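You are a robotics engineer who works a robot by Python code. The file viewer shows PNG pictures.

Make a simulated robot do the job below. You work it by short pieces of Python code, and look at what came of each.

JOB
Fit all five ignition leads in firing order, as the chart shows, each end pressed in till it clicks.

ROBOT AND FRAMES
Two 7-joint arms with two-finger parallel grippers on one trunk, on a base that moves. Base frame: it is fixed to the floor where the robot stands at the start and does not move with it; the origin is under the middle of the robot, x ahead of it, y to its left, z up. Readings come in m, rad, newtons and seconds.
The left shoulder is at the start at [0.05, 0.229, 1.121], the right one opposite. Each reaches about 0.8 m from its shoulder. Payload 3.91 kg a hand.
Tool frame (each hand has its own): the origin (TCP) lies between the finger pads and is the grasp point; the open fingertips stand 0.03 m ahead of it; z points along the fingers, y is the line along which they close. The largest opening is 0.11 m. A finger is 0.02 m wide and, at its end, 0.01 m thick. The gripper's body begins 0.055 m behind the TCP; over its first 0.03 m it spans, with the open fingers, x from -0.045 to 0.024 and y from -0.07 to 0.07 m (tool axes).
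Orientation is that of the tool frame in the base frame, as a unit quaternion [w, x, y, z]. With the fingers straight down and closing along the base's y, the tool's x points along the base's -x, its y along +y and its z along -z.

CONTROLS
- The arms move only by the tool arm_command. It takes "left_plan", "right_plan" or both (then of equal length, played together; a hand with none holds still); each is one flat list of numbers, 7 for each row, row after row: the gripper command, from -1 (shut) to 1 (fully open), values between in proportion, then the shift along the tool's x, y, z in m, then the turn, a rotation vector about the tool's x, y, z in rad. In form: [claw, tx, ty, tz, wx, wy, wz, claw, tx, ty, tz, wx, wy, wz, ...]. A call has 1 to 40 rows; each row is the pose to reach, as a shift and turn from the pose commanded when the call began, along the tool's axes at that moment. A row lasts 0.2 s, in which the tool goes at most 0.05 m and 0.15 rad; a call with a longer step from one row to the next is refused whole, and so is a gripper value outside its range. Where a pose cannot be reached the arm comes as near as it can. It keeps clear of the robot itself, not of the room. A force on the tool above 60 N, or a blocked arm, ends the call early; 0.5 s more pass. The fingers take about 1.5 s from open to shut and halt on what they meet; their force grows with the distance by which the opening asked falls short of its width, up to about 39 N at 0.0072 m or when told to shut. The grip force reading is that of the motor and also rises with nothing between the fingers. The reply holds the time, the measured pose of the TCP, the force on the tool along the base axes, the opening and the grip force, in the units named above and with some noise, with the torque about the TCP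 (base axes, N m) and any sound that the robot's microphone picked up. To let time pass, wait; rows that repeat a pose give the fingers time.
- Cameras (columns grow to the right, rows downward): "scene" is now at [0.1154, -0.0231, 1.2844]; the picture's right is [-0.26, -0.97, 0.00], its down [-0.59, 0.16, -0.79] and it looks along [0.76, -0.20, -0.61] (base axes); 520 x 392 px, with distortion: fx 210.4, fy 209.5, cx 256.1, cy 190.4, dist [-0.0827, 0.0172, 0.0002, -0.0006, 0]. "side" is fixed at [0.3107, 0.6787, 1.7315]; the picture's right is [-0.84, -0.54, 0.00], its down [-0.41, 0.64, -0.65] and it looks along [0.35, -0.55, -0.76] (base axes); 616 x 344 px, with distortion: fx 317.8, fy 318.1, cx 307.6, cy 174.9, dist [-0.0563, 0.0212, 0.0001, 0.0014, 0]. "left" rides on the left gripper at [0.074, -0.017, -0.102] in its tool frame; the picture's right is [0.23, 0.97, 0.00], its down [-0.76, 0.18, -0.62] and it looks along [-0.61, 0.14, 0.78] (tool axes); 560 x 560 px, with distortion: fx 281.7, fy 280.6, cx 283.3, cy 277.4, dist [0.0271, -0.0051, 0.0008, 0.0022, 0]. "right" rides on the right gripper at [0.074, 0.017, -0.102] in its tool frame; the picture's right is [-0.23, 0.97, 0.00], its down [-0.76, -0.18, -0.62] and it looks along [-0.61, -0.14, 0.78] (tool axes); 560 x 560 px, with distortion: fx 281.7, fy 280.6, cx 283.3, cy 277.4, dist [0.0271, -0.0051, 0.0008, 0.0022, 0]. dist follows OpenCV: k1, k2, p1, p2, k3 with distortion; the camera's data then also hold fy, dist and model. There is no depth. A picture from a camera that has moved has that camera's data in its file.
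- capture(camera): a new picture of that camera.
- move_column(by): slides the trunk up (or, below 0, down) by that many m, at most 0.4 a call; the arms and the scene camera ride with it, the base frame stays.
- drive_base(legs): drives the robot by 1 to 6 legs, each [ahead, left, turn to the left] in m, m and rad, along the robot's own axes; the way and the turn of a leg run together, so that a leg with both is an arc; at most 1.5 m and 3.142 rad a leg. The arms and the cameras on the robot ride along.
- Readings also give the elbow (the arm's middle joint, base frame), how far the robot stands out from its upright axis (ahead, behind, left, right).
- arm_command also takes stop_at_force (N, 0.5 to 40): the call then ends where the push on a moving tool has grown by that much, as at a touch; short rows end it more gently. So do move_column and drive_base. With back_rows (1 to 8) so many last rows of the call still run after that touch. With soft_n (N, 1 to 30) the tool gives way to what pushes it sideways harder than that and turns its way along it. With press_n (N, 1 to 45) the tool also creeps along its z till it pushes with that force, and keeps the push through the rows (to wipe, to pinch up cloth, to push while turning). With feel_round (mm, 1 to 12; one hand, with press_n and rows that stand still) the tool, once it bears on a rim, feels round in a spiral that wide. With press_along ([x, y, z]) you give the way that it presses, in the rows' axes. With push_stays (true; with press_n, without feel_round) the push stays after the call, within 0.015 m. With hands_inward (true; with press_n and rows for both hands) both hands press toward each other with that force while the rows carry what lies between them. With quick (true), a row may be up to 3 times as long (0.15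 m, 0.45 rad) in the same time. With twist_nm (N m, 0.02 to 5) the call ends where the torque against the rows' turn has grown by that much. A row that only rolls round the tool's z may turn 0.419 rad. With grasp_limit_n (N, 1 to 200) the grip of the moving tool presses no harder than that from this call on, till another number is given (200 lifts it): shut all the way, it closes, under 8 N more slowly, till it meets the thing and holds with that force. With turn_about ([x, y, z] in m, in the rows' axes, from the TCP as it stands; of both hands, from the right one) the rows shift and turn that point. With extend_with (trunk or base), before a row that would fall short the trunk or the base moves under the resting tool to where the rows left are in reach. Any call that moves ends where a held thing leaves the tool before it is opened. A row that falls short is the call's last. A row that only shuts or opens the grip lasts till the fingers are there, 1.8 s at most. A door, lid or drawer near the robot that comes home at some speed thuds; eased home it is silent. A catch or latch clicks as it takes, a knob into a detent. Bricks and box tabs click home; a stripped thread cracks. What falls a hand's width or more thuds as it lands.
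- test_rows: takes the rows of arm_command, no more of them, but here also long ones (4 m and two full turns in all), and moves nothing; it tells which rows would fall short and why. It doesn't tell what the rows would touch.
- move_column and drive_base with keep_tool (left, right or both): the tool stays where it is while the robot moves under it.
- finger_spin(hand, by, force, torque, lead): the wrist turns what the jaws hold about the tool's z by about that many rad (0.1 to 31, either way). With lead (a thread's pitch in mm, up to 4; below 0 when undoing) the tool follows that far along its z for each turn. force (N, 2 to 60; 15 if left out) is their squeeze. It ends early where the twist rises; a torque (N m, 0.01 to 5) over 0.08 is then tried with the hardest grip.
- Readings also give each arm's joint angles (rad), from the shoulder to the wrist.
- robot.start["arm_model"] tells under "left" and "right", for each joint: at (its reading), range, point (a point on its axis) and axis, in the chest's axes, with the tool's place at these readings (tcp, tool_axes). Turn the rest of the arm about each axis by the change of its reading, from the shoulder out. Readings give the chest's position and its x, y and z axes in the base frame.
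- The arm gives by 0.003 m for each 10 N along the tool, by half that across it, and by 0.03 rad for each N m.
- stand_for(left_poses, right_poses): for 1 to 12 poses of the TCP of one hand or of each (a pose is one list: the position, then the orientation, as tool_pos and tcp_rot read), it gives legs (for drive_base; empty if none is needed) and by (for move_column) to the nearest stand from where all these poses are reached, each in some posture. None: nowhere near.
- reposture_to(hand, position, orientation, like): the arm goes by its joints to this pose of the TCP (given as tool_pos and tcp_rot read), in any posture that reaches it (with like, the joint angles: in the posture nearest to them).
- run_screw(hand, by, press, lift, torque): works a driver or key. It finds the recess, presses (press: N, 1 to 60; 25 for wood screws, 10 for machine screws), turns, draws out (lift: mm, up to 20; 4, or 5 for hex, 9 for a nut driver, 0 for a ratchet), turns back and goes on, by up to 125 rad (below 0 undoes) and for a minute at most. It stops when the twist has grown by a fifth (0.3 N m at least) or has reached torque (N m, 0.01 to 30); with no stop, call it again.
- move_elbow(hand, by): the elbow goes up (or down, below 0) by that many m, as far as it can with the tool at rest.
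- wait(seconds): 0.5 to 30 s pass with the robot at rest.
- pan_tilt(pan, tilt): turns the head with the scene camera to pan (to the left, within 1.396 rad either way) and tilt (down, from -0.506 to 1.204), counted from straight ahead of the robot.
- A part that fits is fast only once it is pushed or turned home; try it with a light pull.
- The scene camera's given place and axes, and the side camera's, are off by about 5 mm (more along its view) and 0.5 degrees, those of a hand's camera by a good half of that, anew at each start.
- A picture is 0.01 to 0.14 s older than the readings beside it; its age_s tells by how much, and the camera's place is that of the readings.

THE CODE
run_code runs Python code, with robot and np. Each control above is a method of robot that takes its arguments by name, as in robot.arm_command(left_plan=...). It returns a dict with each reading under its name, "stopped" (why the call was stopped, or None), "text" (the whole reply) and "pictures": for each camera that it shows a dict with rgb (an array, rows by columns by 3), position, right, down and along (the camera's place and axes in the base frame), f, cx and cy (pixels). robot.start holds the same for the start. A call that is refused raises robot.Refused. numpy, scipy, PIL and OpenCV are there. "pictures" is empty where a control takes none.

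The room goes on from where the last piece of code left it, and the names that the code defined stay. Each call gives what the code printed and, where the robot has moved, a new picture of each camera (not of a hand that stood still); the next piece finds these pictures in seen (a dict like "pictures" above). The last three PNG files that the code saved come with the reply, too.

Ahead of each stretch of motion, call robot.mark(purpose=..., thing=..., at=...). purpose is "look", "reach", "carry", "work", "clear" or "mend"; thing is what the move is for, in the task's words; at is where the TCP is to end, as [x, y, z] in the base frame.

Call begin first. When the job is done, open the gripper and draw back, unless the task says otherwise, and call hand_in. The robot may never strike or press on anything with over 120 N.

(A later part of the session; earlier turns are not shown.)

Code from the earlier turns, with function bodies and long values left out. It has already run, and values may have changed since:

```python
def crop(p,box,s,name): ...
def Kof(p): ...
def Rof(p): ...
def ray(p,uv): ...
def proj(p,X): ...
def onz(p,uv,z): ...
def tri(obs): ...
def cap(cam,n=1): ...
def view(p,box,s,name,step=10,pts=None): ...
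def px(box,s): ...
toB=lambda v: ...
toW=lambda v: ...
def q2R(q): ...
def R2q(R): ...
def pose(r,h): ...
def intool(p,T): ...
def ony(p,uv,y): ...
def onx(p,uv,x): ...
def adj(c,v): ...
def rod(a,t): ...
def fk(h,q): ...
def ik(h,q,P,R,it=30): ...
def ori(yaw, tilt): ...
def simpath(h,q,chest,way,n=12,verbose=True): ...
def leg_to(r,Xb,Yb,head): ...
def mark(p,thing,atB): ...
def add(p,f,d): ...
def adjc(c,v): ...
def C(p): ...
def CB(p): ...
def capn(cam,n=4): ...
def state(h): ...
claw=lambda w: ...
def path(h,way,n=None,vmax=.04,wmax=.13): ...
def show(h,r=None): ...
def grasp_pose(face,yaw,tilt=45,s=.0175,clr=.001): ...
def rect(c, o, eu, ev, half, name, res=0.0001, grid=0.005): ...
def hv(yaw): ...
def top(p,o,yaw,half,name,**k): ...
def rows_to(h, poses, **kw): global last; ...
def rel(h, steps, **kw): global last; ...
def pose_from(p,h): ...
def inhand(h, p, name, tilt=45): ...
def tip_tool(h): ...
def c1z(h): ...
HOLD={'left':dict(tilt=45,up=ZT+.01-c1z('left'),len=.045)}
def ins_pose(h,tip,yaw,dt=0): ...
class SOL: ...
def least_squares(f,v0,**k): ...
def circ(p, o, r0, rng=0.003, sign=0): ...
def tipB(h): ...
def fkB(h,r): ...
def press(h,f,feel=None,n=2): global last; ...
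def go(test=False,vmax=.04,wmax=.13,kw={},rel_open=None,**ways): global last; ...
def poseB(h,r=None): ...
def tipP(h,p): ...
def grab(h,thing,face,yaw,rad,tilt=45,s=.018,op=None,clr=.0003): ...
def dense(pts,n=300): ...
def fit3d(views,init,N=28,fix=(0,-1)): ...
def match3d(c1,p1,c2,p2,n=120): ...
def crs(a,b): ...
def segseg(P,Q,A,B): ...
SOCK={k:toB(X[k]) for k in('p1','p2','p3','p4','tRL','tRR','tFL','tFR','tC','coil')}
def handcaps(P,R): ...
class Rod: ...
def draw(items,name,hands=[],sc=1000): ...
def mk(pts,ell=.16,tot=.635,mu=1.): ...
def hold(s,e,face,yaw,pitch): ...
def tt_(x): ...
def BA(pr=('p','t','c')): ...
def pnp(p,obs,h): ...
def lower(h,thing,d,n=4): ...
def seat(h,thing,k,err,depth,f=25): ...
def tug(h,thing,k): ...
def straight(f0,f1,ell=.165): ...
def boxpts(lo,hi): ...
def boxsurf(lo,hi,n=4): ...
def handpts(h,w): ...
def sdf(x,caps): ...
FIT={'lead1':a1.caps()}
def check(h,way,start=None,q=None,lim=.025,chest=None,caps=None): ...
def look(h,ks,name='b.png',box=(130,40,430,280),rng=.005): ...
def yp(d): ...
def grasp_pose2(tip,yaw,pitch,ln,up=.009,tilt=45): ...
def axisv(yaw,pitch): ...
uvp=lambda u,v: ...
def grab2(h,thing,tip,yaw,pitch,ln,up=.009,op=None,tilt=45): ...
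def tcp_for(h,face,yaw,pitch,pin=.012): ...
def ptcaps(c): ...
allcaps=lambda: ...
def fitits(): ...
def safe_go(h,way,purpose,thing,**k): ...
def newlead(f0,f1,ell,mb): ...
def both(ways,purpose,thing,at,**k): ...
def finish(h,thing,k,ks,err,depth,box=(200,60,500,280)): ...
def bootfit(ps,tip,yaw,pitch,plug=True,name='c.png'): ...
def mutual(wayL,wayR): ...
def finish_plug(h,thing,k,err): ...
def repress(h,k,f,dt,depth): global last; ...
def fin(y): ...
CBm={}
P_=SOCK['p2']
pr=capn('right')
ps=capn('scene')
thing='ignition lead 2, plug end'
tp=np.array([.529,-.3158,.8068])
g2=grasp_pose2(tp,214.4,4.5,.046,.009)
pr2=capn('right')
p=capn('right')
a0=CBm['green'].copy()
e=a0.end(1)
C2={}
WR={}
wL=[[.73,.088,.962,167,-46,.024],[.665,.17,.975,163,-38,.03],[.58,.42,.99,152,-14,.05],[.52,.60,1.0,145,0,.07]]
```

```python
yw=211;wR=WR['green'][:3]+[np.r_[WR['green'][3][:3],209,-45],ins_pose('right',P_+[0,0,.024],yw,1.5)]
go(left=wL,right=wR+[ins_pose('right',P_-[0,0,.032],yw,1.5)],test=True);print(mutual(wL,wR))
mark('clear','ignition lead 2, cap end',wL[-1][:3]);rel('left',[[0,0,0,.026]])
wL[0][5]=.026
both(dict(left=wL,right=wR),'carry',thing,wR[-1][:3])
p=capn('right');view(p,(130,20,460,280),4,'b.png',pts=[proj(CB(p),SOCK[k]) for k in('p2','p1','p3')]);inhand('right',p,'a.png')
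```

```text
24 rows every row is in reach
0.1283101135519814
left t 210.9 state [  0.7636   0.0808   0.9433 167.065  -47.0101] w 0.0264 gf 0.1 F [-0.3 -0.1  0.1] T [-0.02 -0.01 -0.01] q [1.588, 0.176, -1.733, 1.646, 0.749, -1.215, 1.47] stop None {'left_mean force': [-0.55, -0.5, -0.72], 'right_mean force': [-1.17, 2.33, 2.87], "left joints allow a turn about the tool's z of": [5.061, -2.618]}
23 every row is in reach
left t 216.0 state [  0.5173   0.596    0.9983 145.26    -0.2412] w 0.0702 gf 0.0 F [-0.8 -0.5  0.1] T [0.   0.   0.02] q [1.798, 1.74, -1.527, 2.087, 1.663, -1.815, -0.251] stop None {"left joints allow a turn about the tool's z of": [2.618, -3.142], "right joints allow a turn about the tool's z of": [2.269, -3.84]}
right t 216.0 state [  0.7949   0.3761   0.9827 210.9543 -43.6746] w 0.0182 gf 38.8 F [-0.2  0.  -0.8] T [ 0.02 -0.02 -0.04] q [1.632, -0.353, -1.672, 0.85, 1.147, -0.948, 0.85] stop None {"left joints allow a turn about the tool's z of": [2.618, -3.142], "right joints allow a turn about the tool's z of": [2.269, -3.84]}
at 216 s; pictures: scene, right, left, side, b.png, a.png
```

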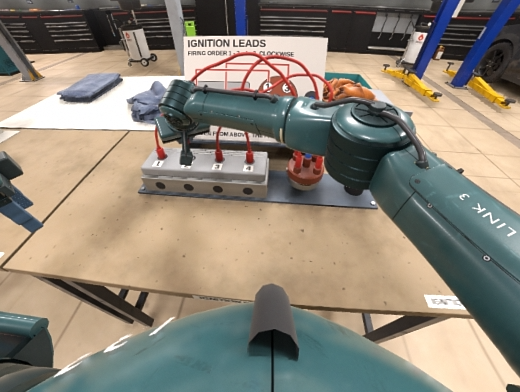

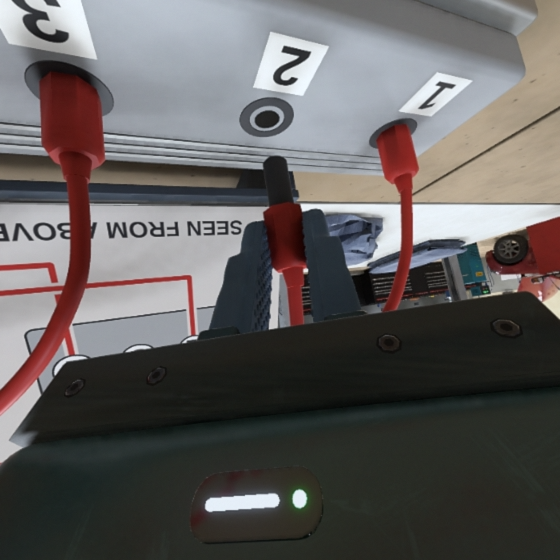

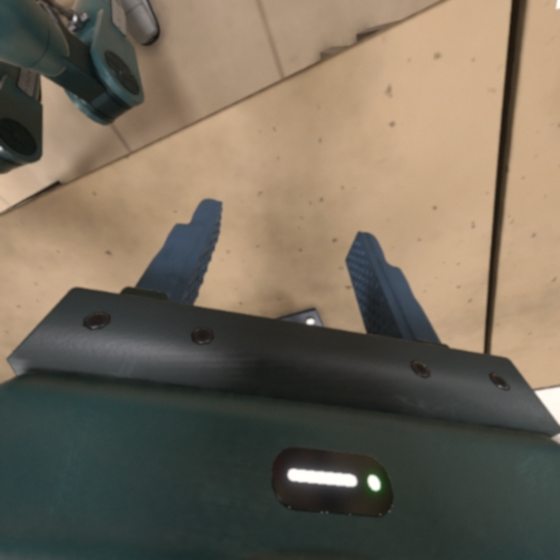

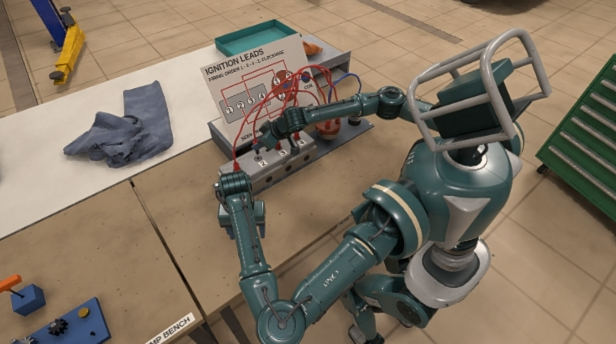

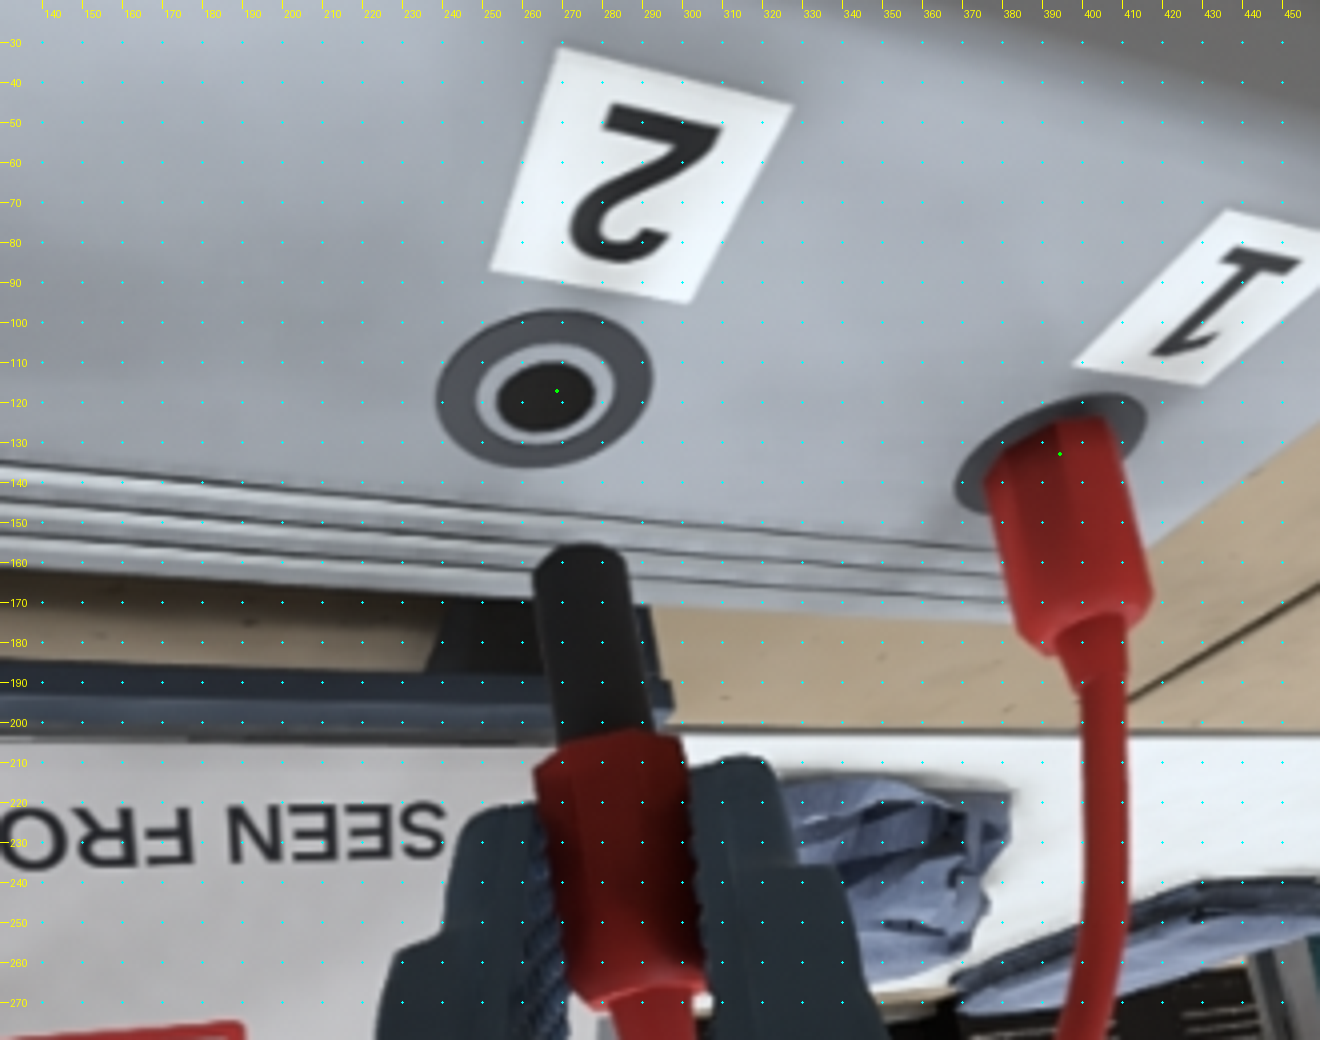

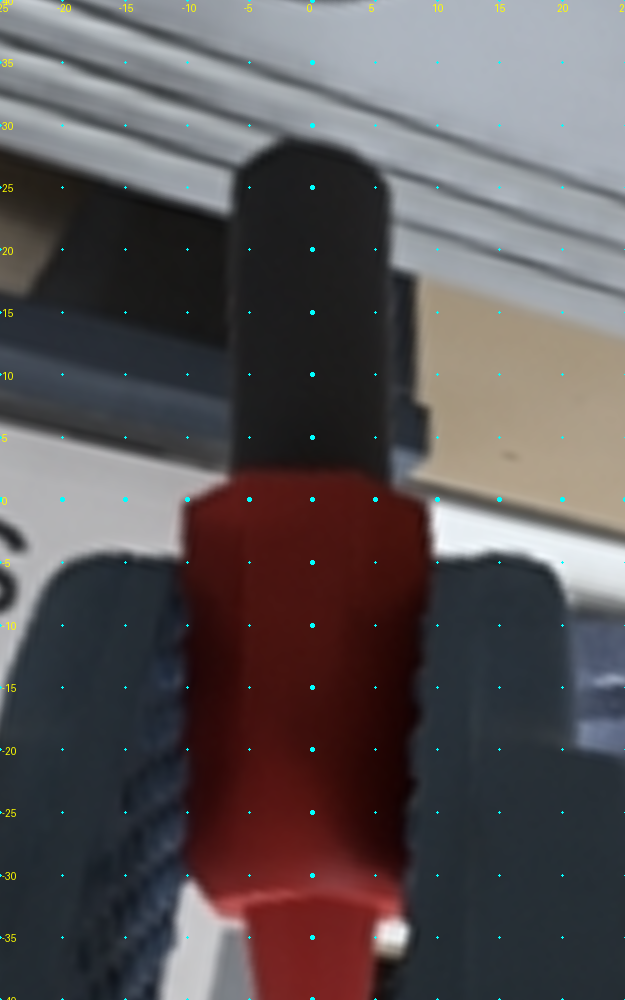

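```python
p,ob=look('right',['p2'],rng=.004);e1=pnp(p,ob,'right')-P_;e2=tipB('right')-P_;err=.7*e1+.3*e2;print(e1,e2)
assert np.linalg.norm(ob['p2']-[265.7,118.8])<1.5 and np.linalg.norm(e1-e2)<.003
finish_plug('right',thing,'p2',err)
```

```text
p2 [ 0.0017 -0.0006  0.    ] [266.6929 119.2361] r 6.8 sc 76
pnp [ 0.1 -0.1  0.8 -0.7 -0.3  0.2  0.2  0.1]
[-0.0013 -0.0004  0.0256] [-0.0008 -0.0012  0.026 ]
right t 217.3 state [  0.7968   0.3776   0.9607 211.0036 -43.7066] w 0.0182 gf 39.2 F [ 0.4  0.9 -0.3] T [ 0.02  0.02 -0.04] q [1.604, -0.365, -1.719, 0.827, 1.141, -0.904, 0.866] stop None {"right joints allow a turn about the tool's z of": [2.269, -3.84]}
(array([0.8106, 0.3844, 0.8964]), array([270.5628, 152.9625]), np.float64(14.876677571283437), np.float64(40.10251998901367))
pnp [ 0.1  0.   0.9  0.1  0.1 -0.   0.2  0.1]
[0.0002 0.0011 0.0043] [0.0011 0.0004 0.0039]
right t 218.1 state [  0.7953   0.3765   0.9574 210.9893 -43.697 ] w 0.0182 gf 39.2 F [ 0.   0.  -0.9] T [ 0.03 -0.02 -0.06] q [1.599, -0.36, -1.723, 0.84, 1.133, -0.902, 0.878] stop None {"right joints allow a turn about the tool's z of": [2.269, -3.84]}
right t 223.0 state [  0.7947   0.3753   0.9278 211.0266 -45.9025] w 0.0182 gf 39.2 F [-1.6 -2.1  3. ] T [-0.1   0.23  0.  ] q [1.538, -0.347, -1.761, 0.864, 1.023, -0.848, 0.96] stop stopped in row 2 (right hand): it sank and bears again, or is held from two sides; the commanded pose is now the measured one {'left_mean force': [0.01, -0.02, 0.0], 'right_mean force': [-0.35, -0.4, 8.73], "right joints allow a turn about the tool's z of": [2.269, -4.014], 'the right tool went since the first touch': [-0.0012, -0.0002, -0.0171], 'heard': 'snap', 'stopped in row 2 (right hand)': 'it sank and bears again, or is held from two sides; the commanded pose is now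 the measured one'}
tip [ 0.001  -0.0008 -0.0282]
right t 224.6 state [  0.7952   0.3758   0.9279 210.7931 -45.3303] w 0.0182 gf 38.6 F [-3.5 -2.4 -2.8] T [-0.11  0.25 -0.05] q [1.538, -0.356, -1.756, 0.852, 1.031, -0.86, 0.944] stop stopped in row 6 (right hand): the force on the tool changed by as much as was asked; the commanded pose now lies on the row's line, as far along as the tool got {"right joints allow a turn about the tool's z of": [2.269, -4.014], 'stopped in row 6 (right hand)': "the force on the tool changed by as much as was asked; the commanded pose now lies on the row's line, as far along as the tool got"}
tip [ 0.0013 -0.001  -0.0284]
at 225 s; pictures: scene, right, side, b.png, a.png
```

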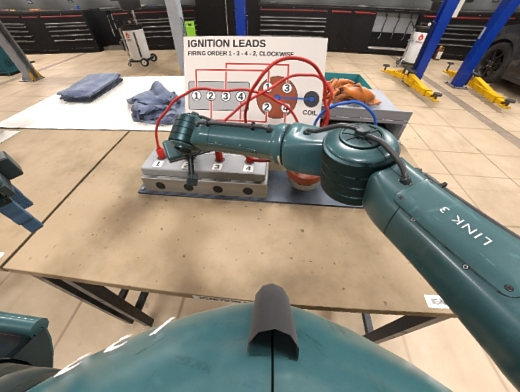

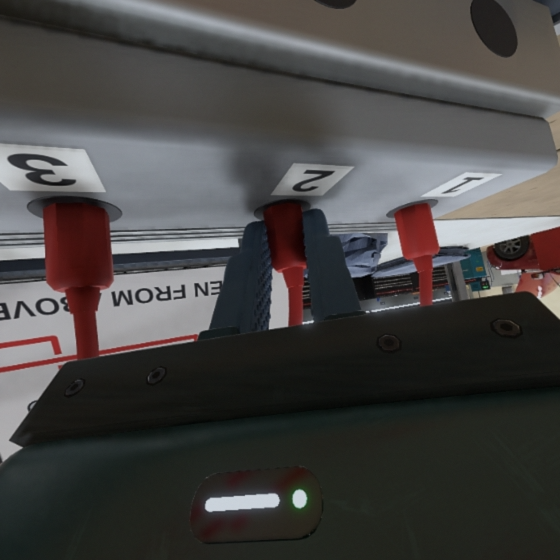

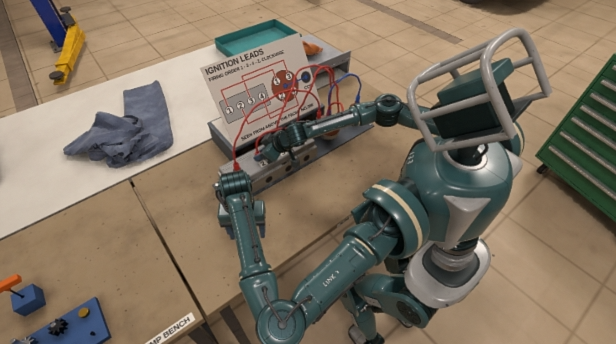

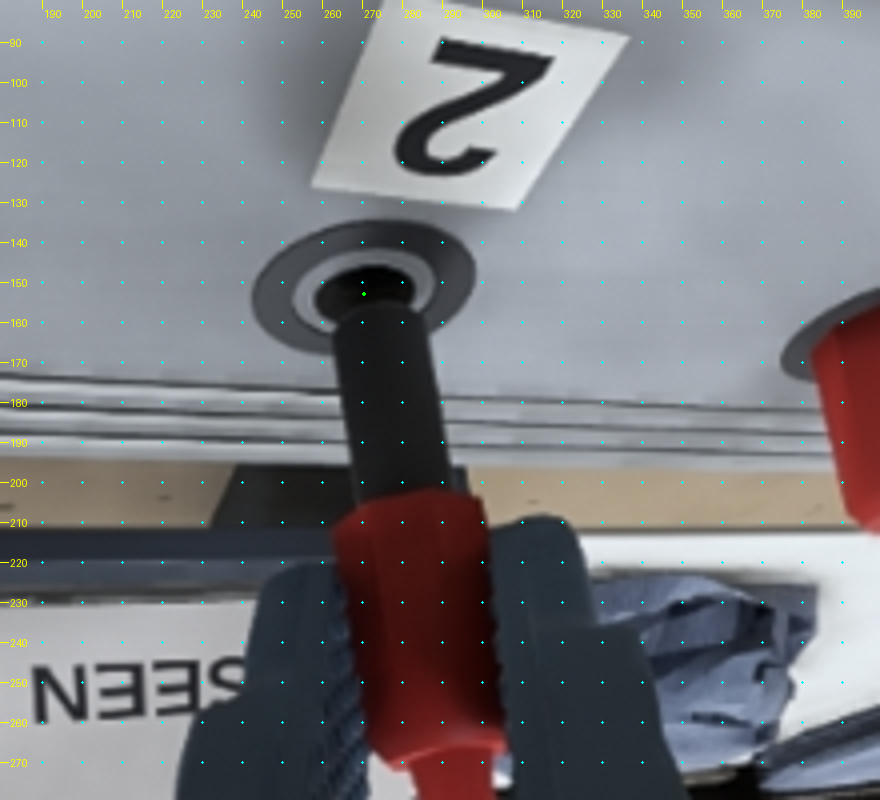

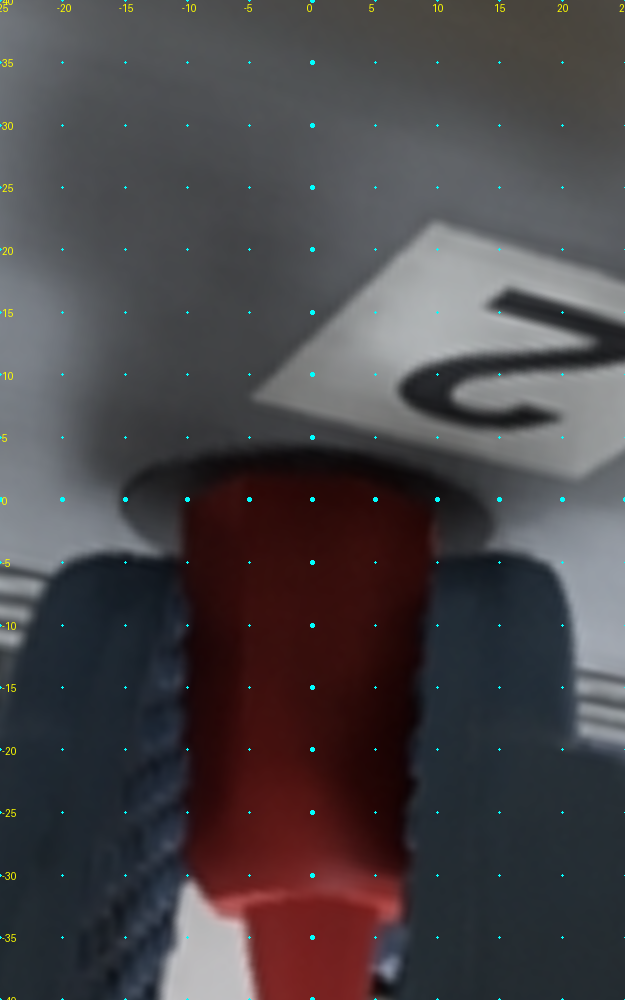

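```python
ps=capn('scene');pd=capn('side');view(ps,(130,30,400,220),4,'a.png',step=20);view(pd,(200,40,400,190),6,'b.png',step=20)
FIT['lead2']=C2['green'].caps()
wR=[[.765,.358,.948,211,-45,.032],[.70,.32,.965,210,-43,.035],[.62,.15,.975,207,-30,.05],[.55,-.1,.99,210,-10,.065],[.52,-.30,1.0,215,0,.07]]
check('right',wR,start=[*state('right'),.032],caps={k:v for k,v in FIT.items() if k!='lead2'});print(mutual([state('left')],wR))
```

```text
right ik err 0.000 margin 0.05 [ 1.81  1.71 -1.53  2.12  1.69 -1.82 -0.2 ] {('finger', 'cover'): (0.0047, 0.0), ('body', 'lead3'): (0.0101, 0.0)}
0.20249424477740818
at 225 s; pictures: a.png, b.png
```

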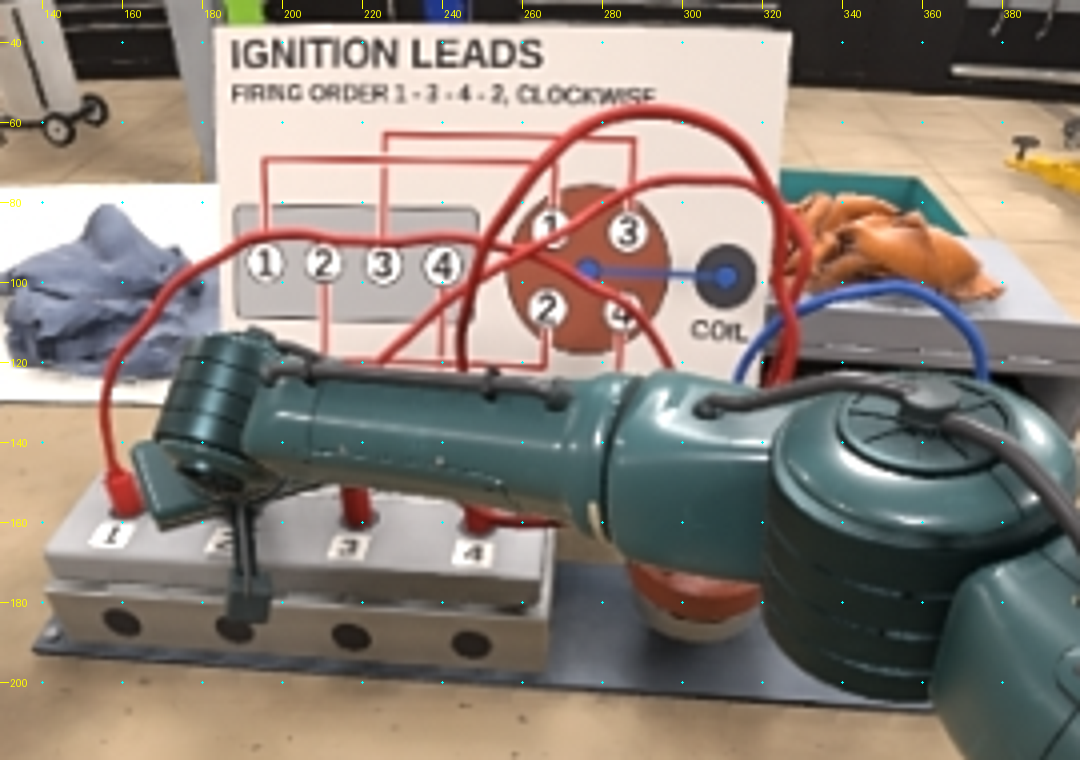

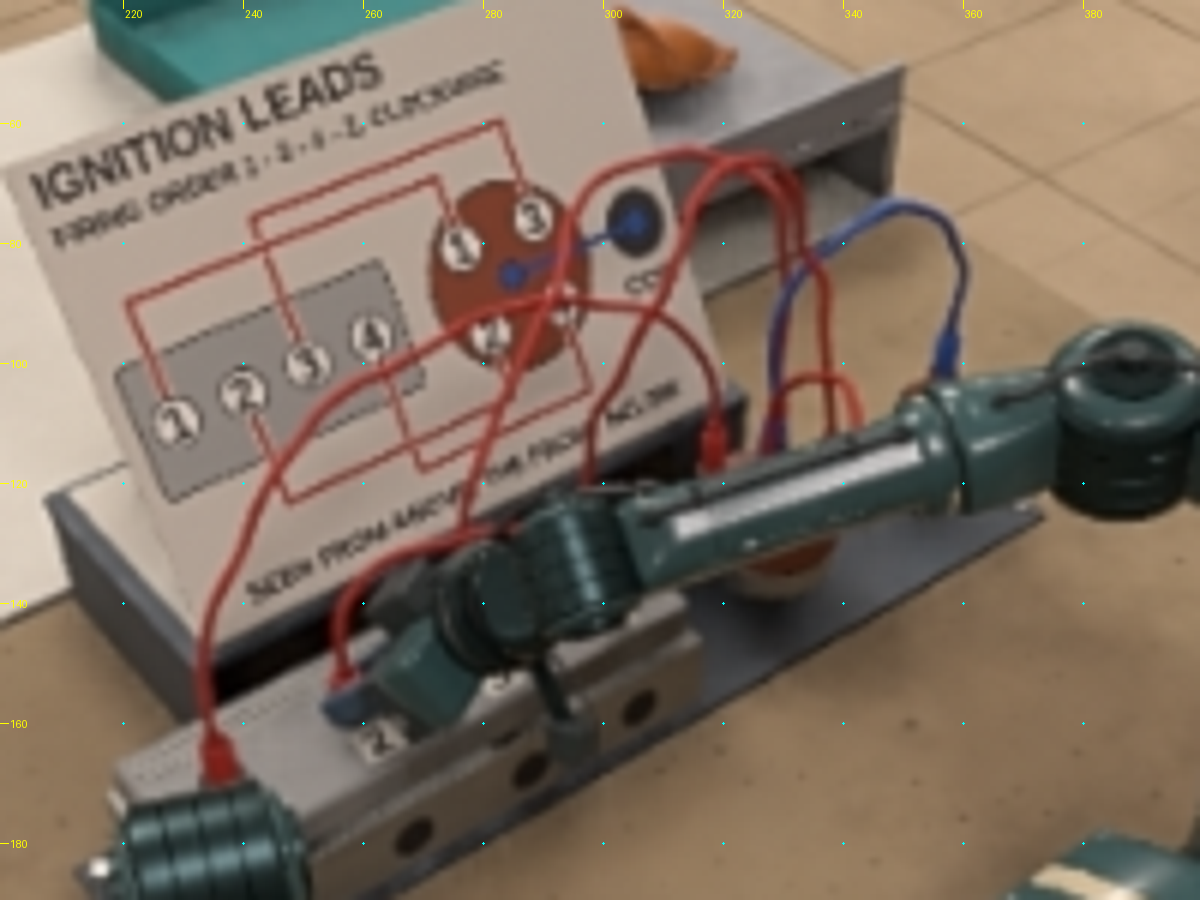

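```python
x2=C2['green'].x
view(ps,(130,30,400,220),4,'a.png',pts=proj(CB(ps),x2),step=20);view(pd,(200,40,400,190),5,'b.png',pts=proj(CB(pd),x2),step=20)
wR=[[.76,.366,.945,211,-45,.04],[.68,.345,.965,211,-42,.045],[.585,.24,.995,211,-27,.055],[.53,0,1.01,212,-10,.065],[.51,-.30,1.01,215,0,.07]]
check('right',wR,start=[*state('right'),.04],lim=.06,caps={'lead2':FIT['lead2'][:-4]});print(mutual([state('left')],wR));go(right=wR,test=True)
```

```text
right ik err 0.000 margin 0.05 [ 1.83  1.74 -1.51  2.14  1.71 -1.86 -0.19] {('finger', 'block'): (0.0317, 0.0), ('finger', 'cover'): (0.0047, 0.0), ('finger', 'plinth'): (0.0576, 0.0), ('finger', 'lead2'): (0.0191, 0.0), ('body', 'cover'): (0.0545, 0.0), ('body', 'lead2'): (0.0004, 0.0)}
0.1718002817899352
23 rows every row is in reach
at 225 s; pictures: scene, side, a.png, b.png
```

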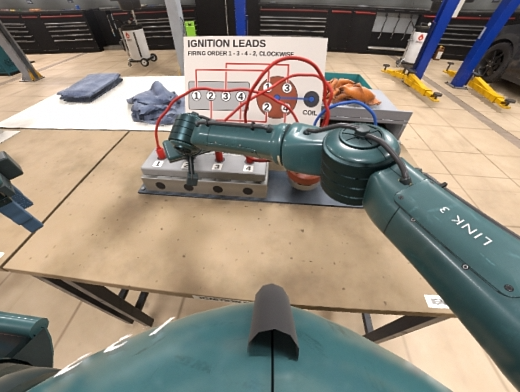

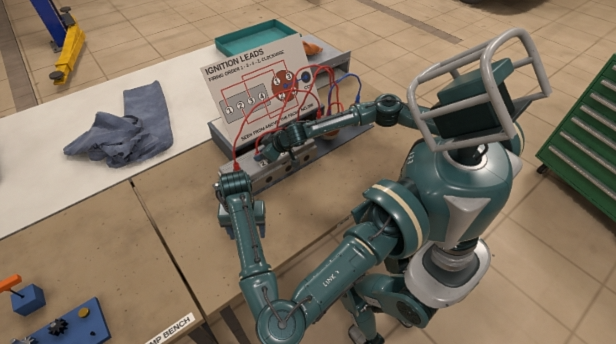

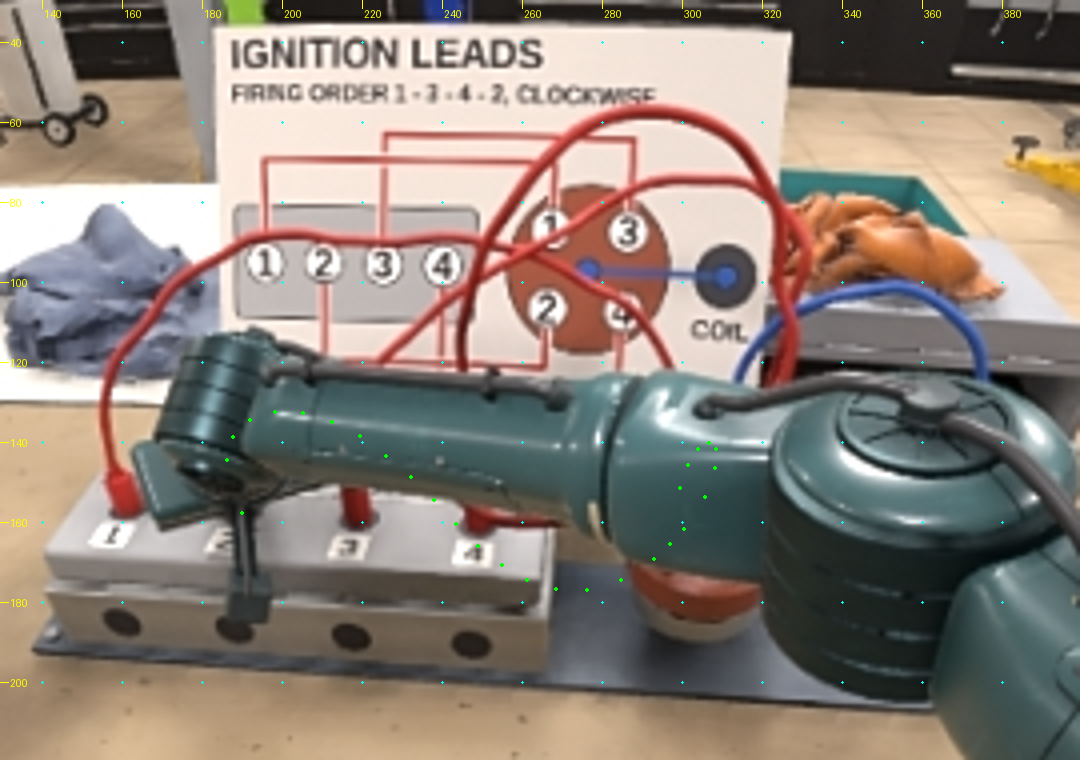

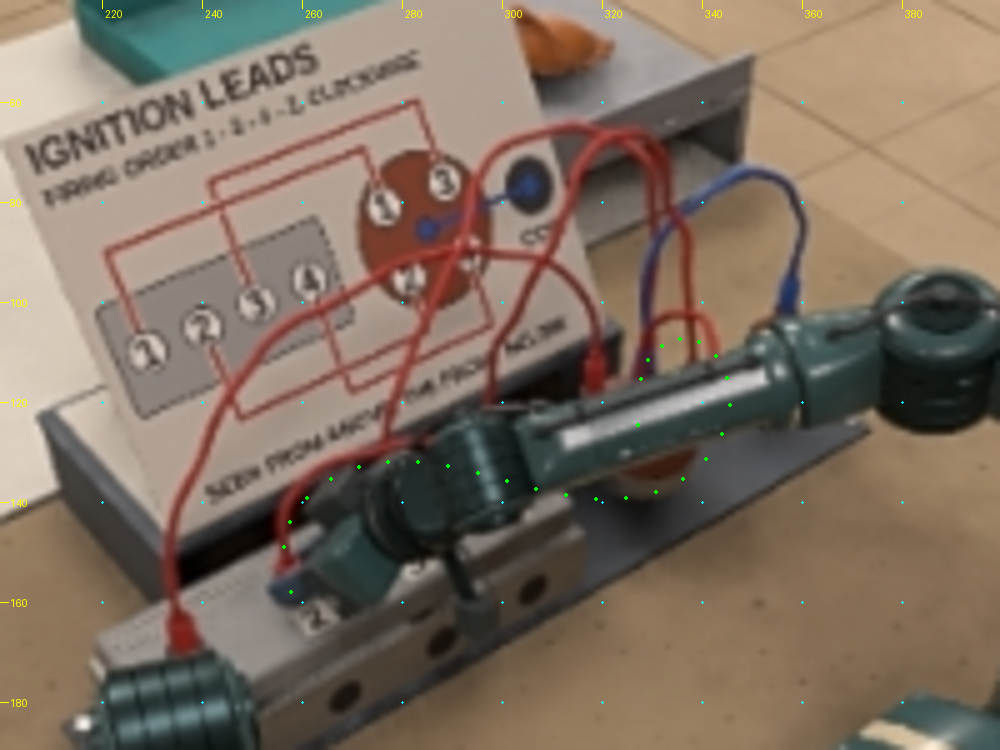

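```python
mark('clear',thing,wR[-1][:3]);rel('right',[[0,0,0,.04]]);go(right=wR)
ps=capn('scene',8);pd=capn('side',8);view(ps,(130,30,400,220),5,'a.png',step=400);view(pd,(200,40,400,190),6,'b.png',step=400);view(ps,(275,120,385,205),11,'c.png',step=400)
```

```text
right t 225.8 state [  0.7952   0.376    0.928  210.753  -45.2256] w 0.0404 gf 0.0 F [-0.9 -0.2 -0.4] T [0.01 0.   0.01] q [1.538, -0.356, -1.754, 0.852, 1.033, -0.862, 0.942] stop None {'left_mean force': [-0.03, -0.11, 0.09], 'right_mean force': [-0.43, -0.04, -0.12], "right joints allow a turn about the tool's z of": [2.269, -4.014]}
right t 230.9 state [  0.5119  -0.3009   0.9994 215.2978  -0.8887] w 0.0712 gf 0.0 F [ 0.7  0.5 -0.1] T [0.01 0.   0.01] q [1.733, 1.751, -1.45, 2.131, 1.709, -1.808, -0.216] stop None {"right joints allow a turn about the tool's z of": [3.142, -2.793]}
at 231 s; pictures: scene, right, side, a.png, b.png, c.png
```

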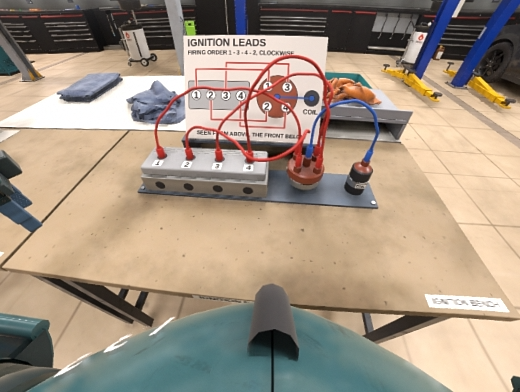

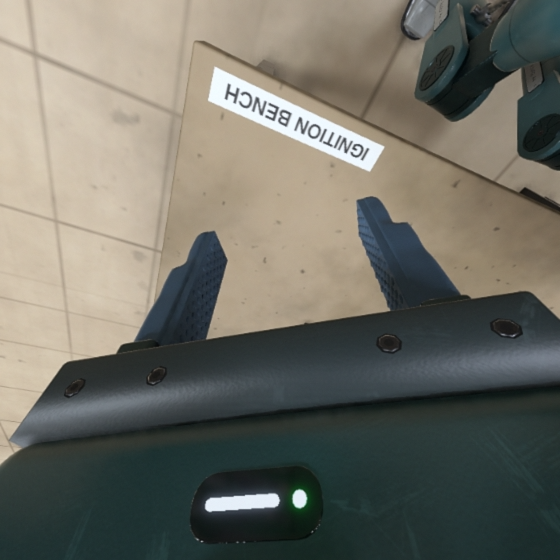

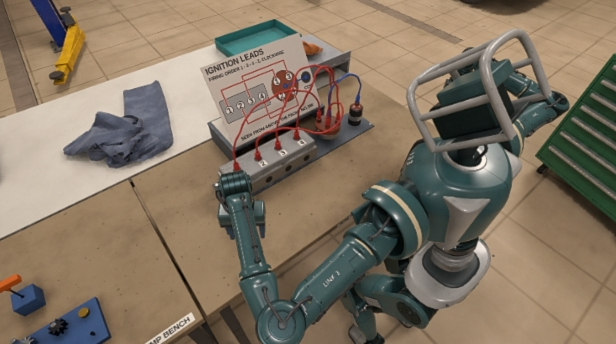

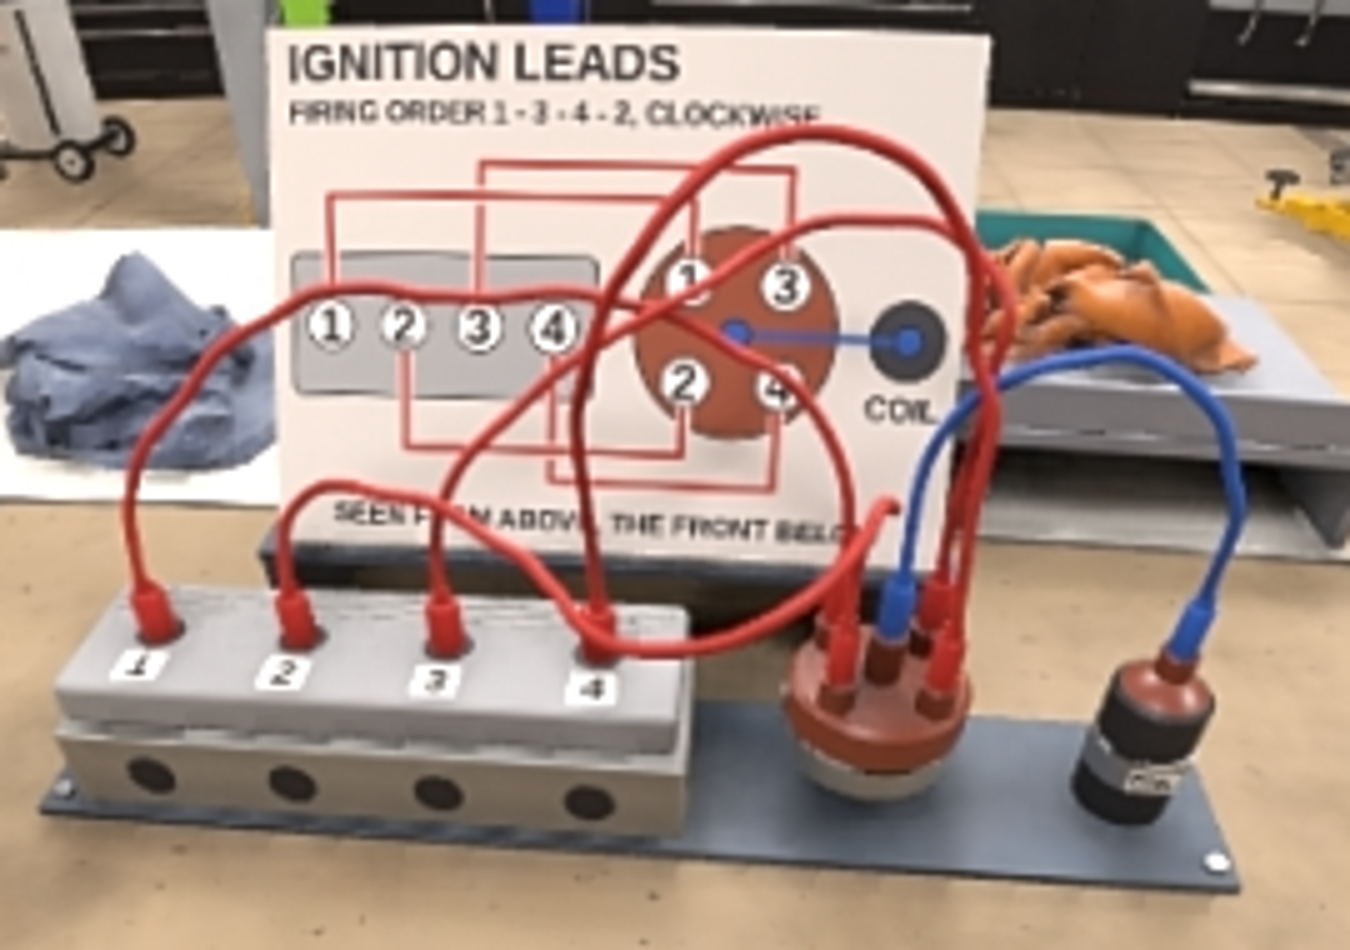

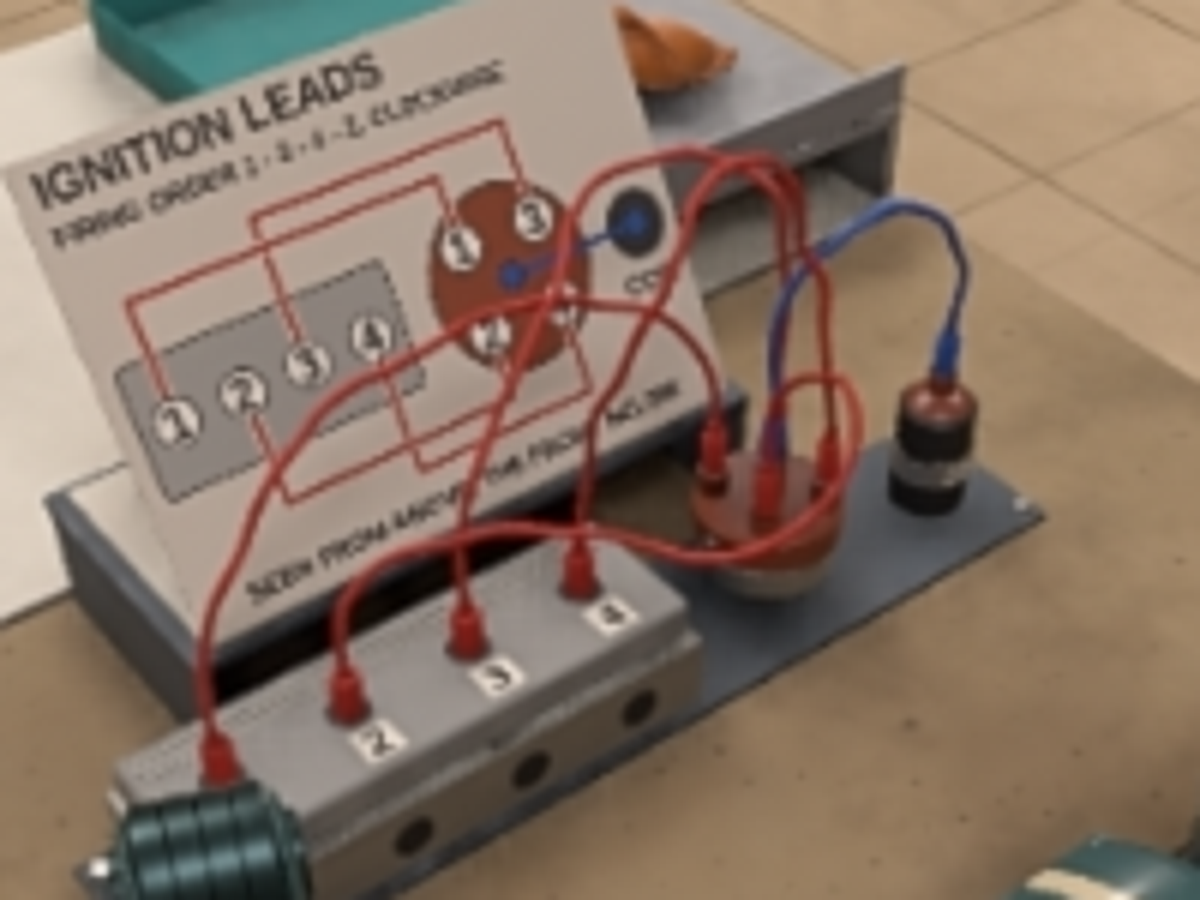

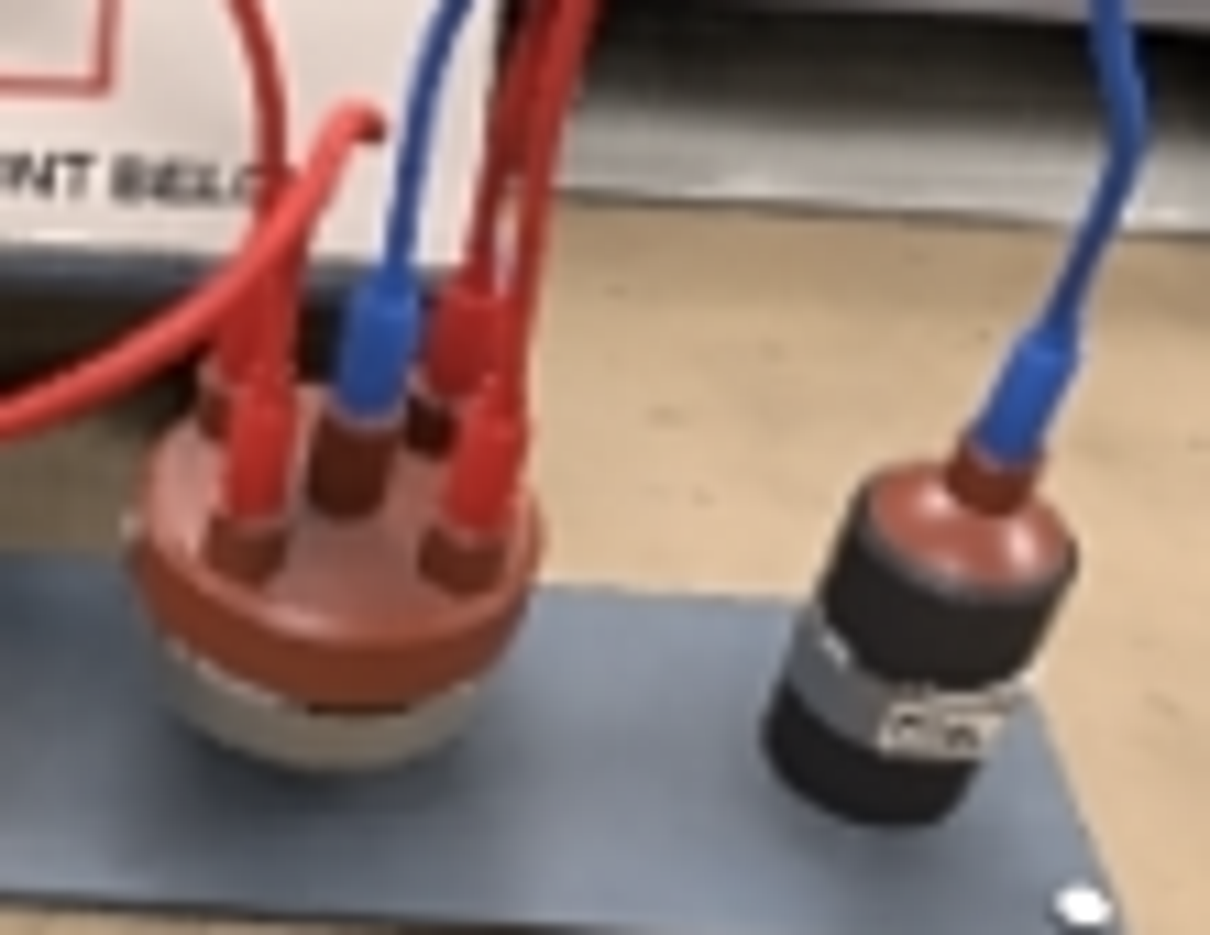

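Request:
hand_in()

```text
Handed in.
```

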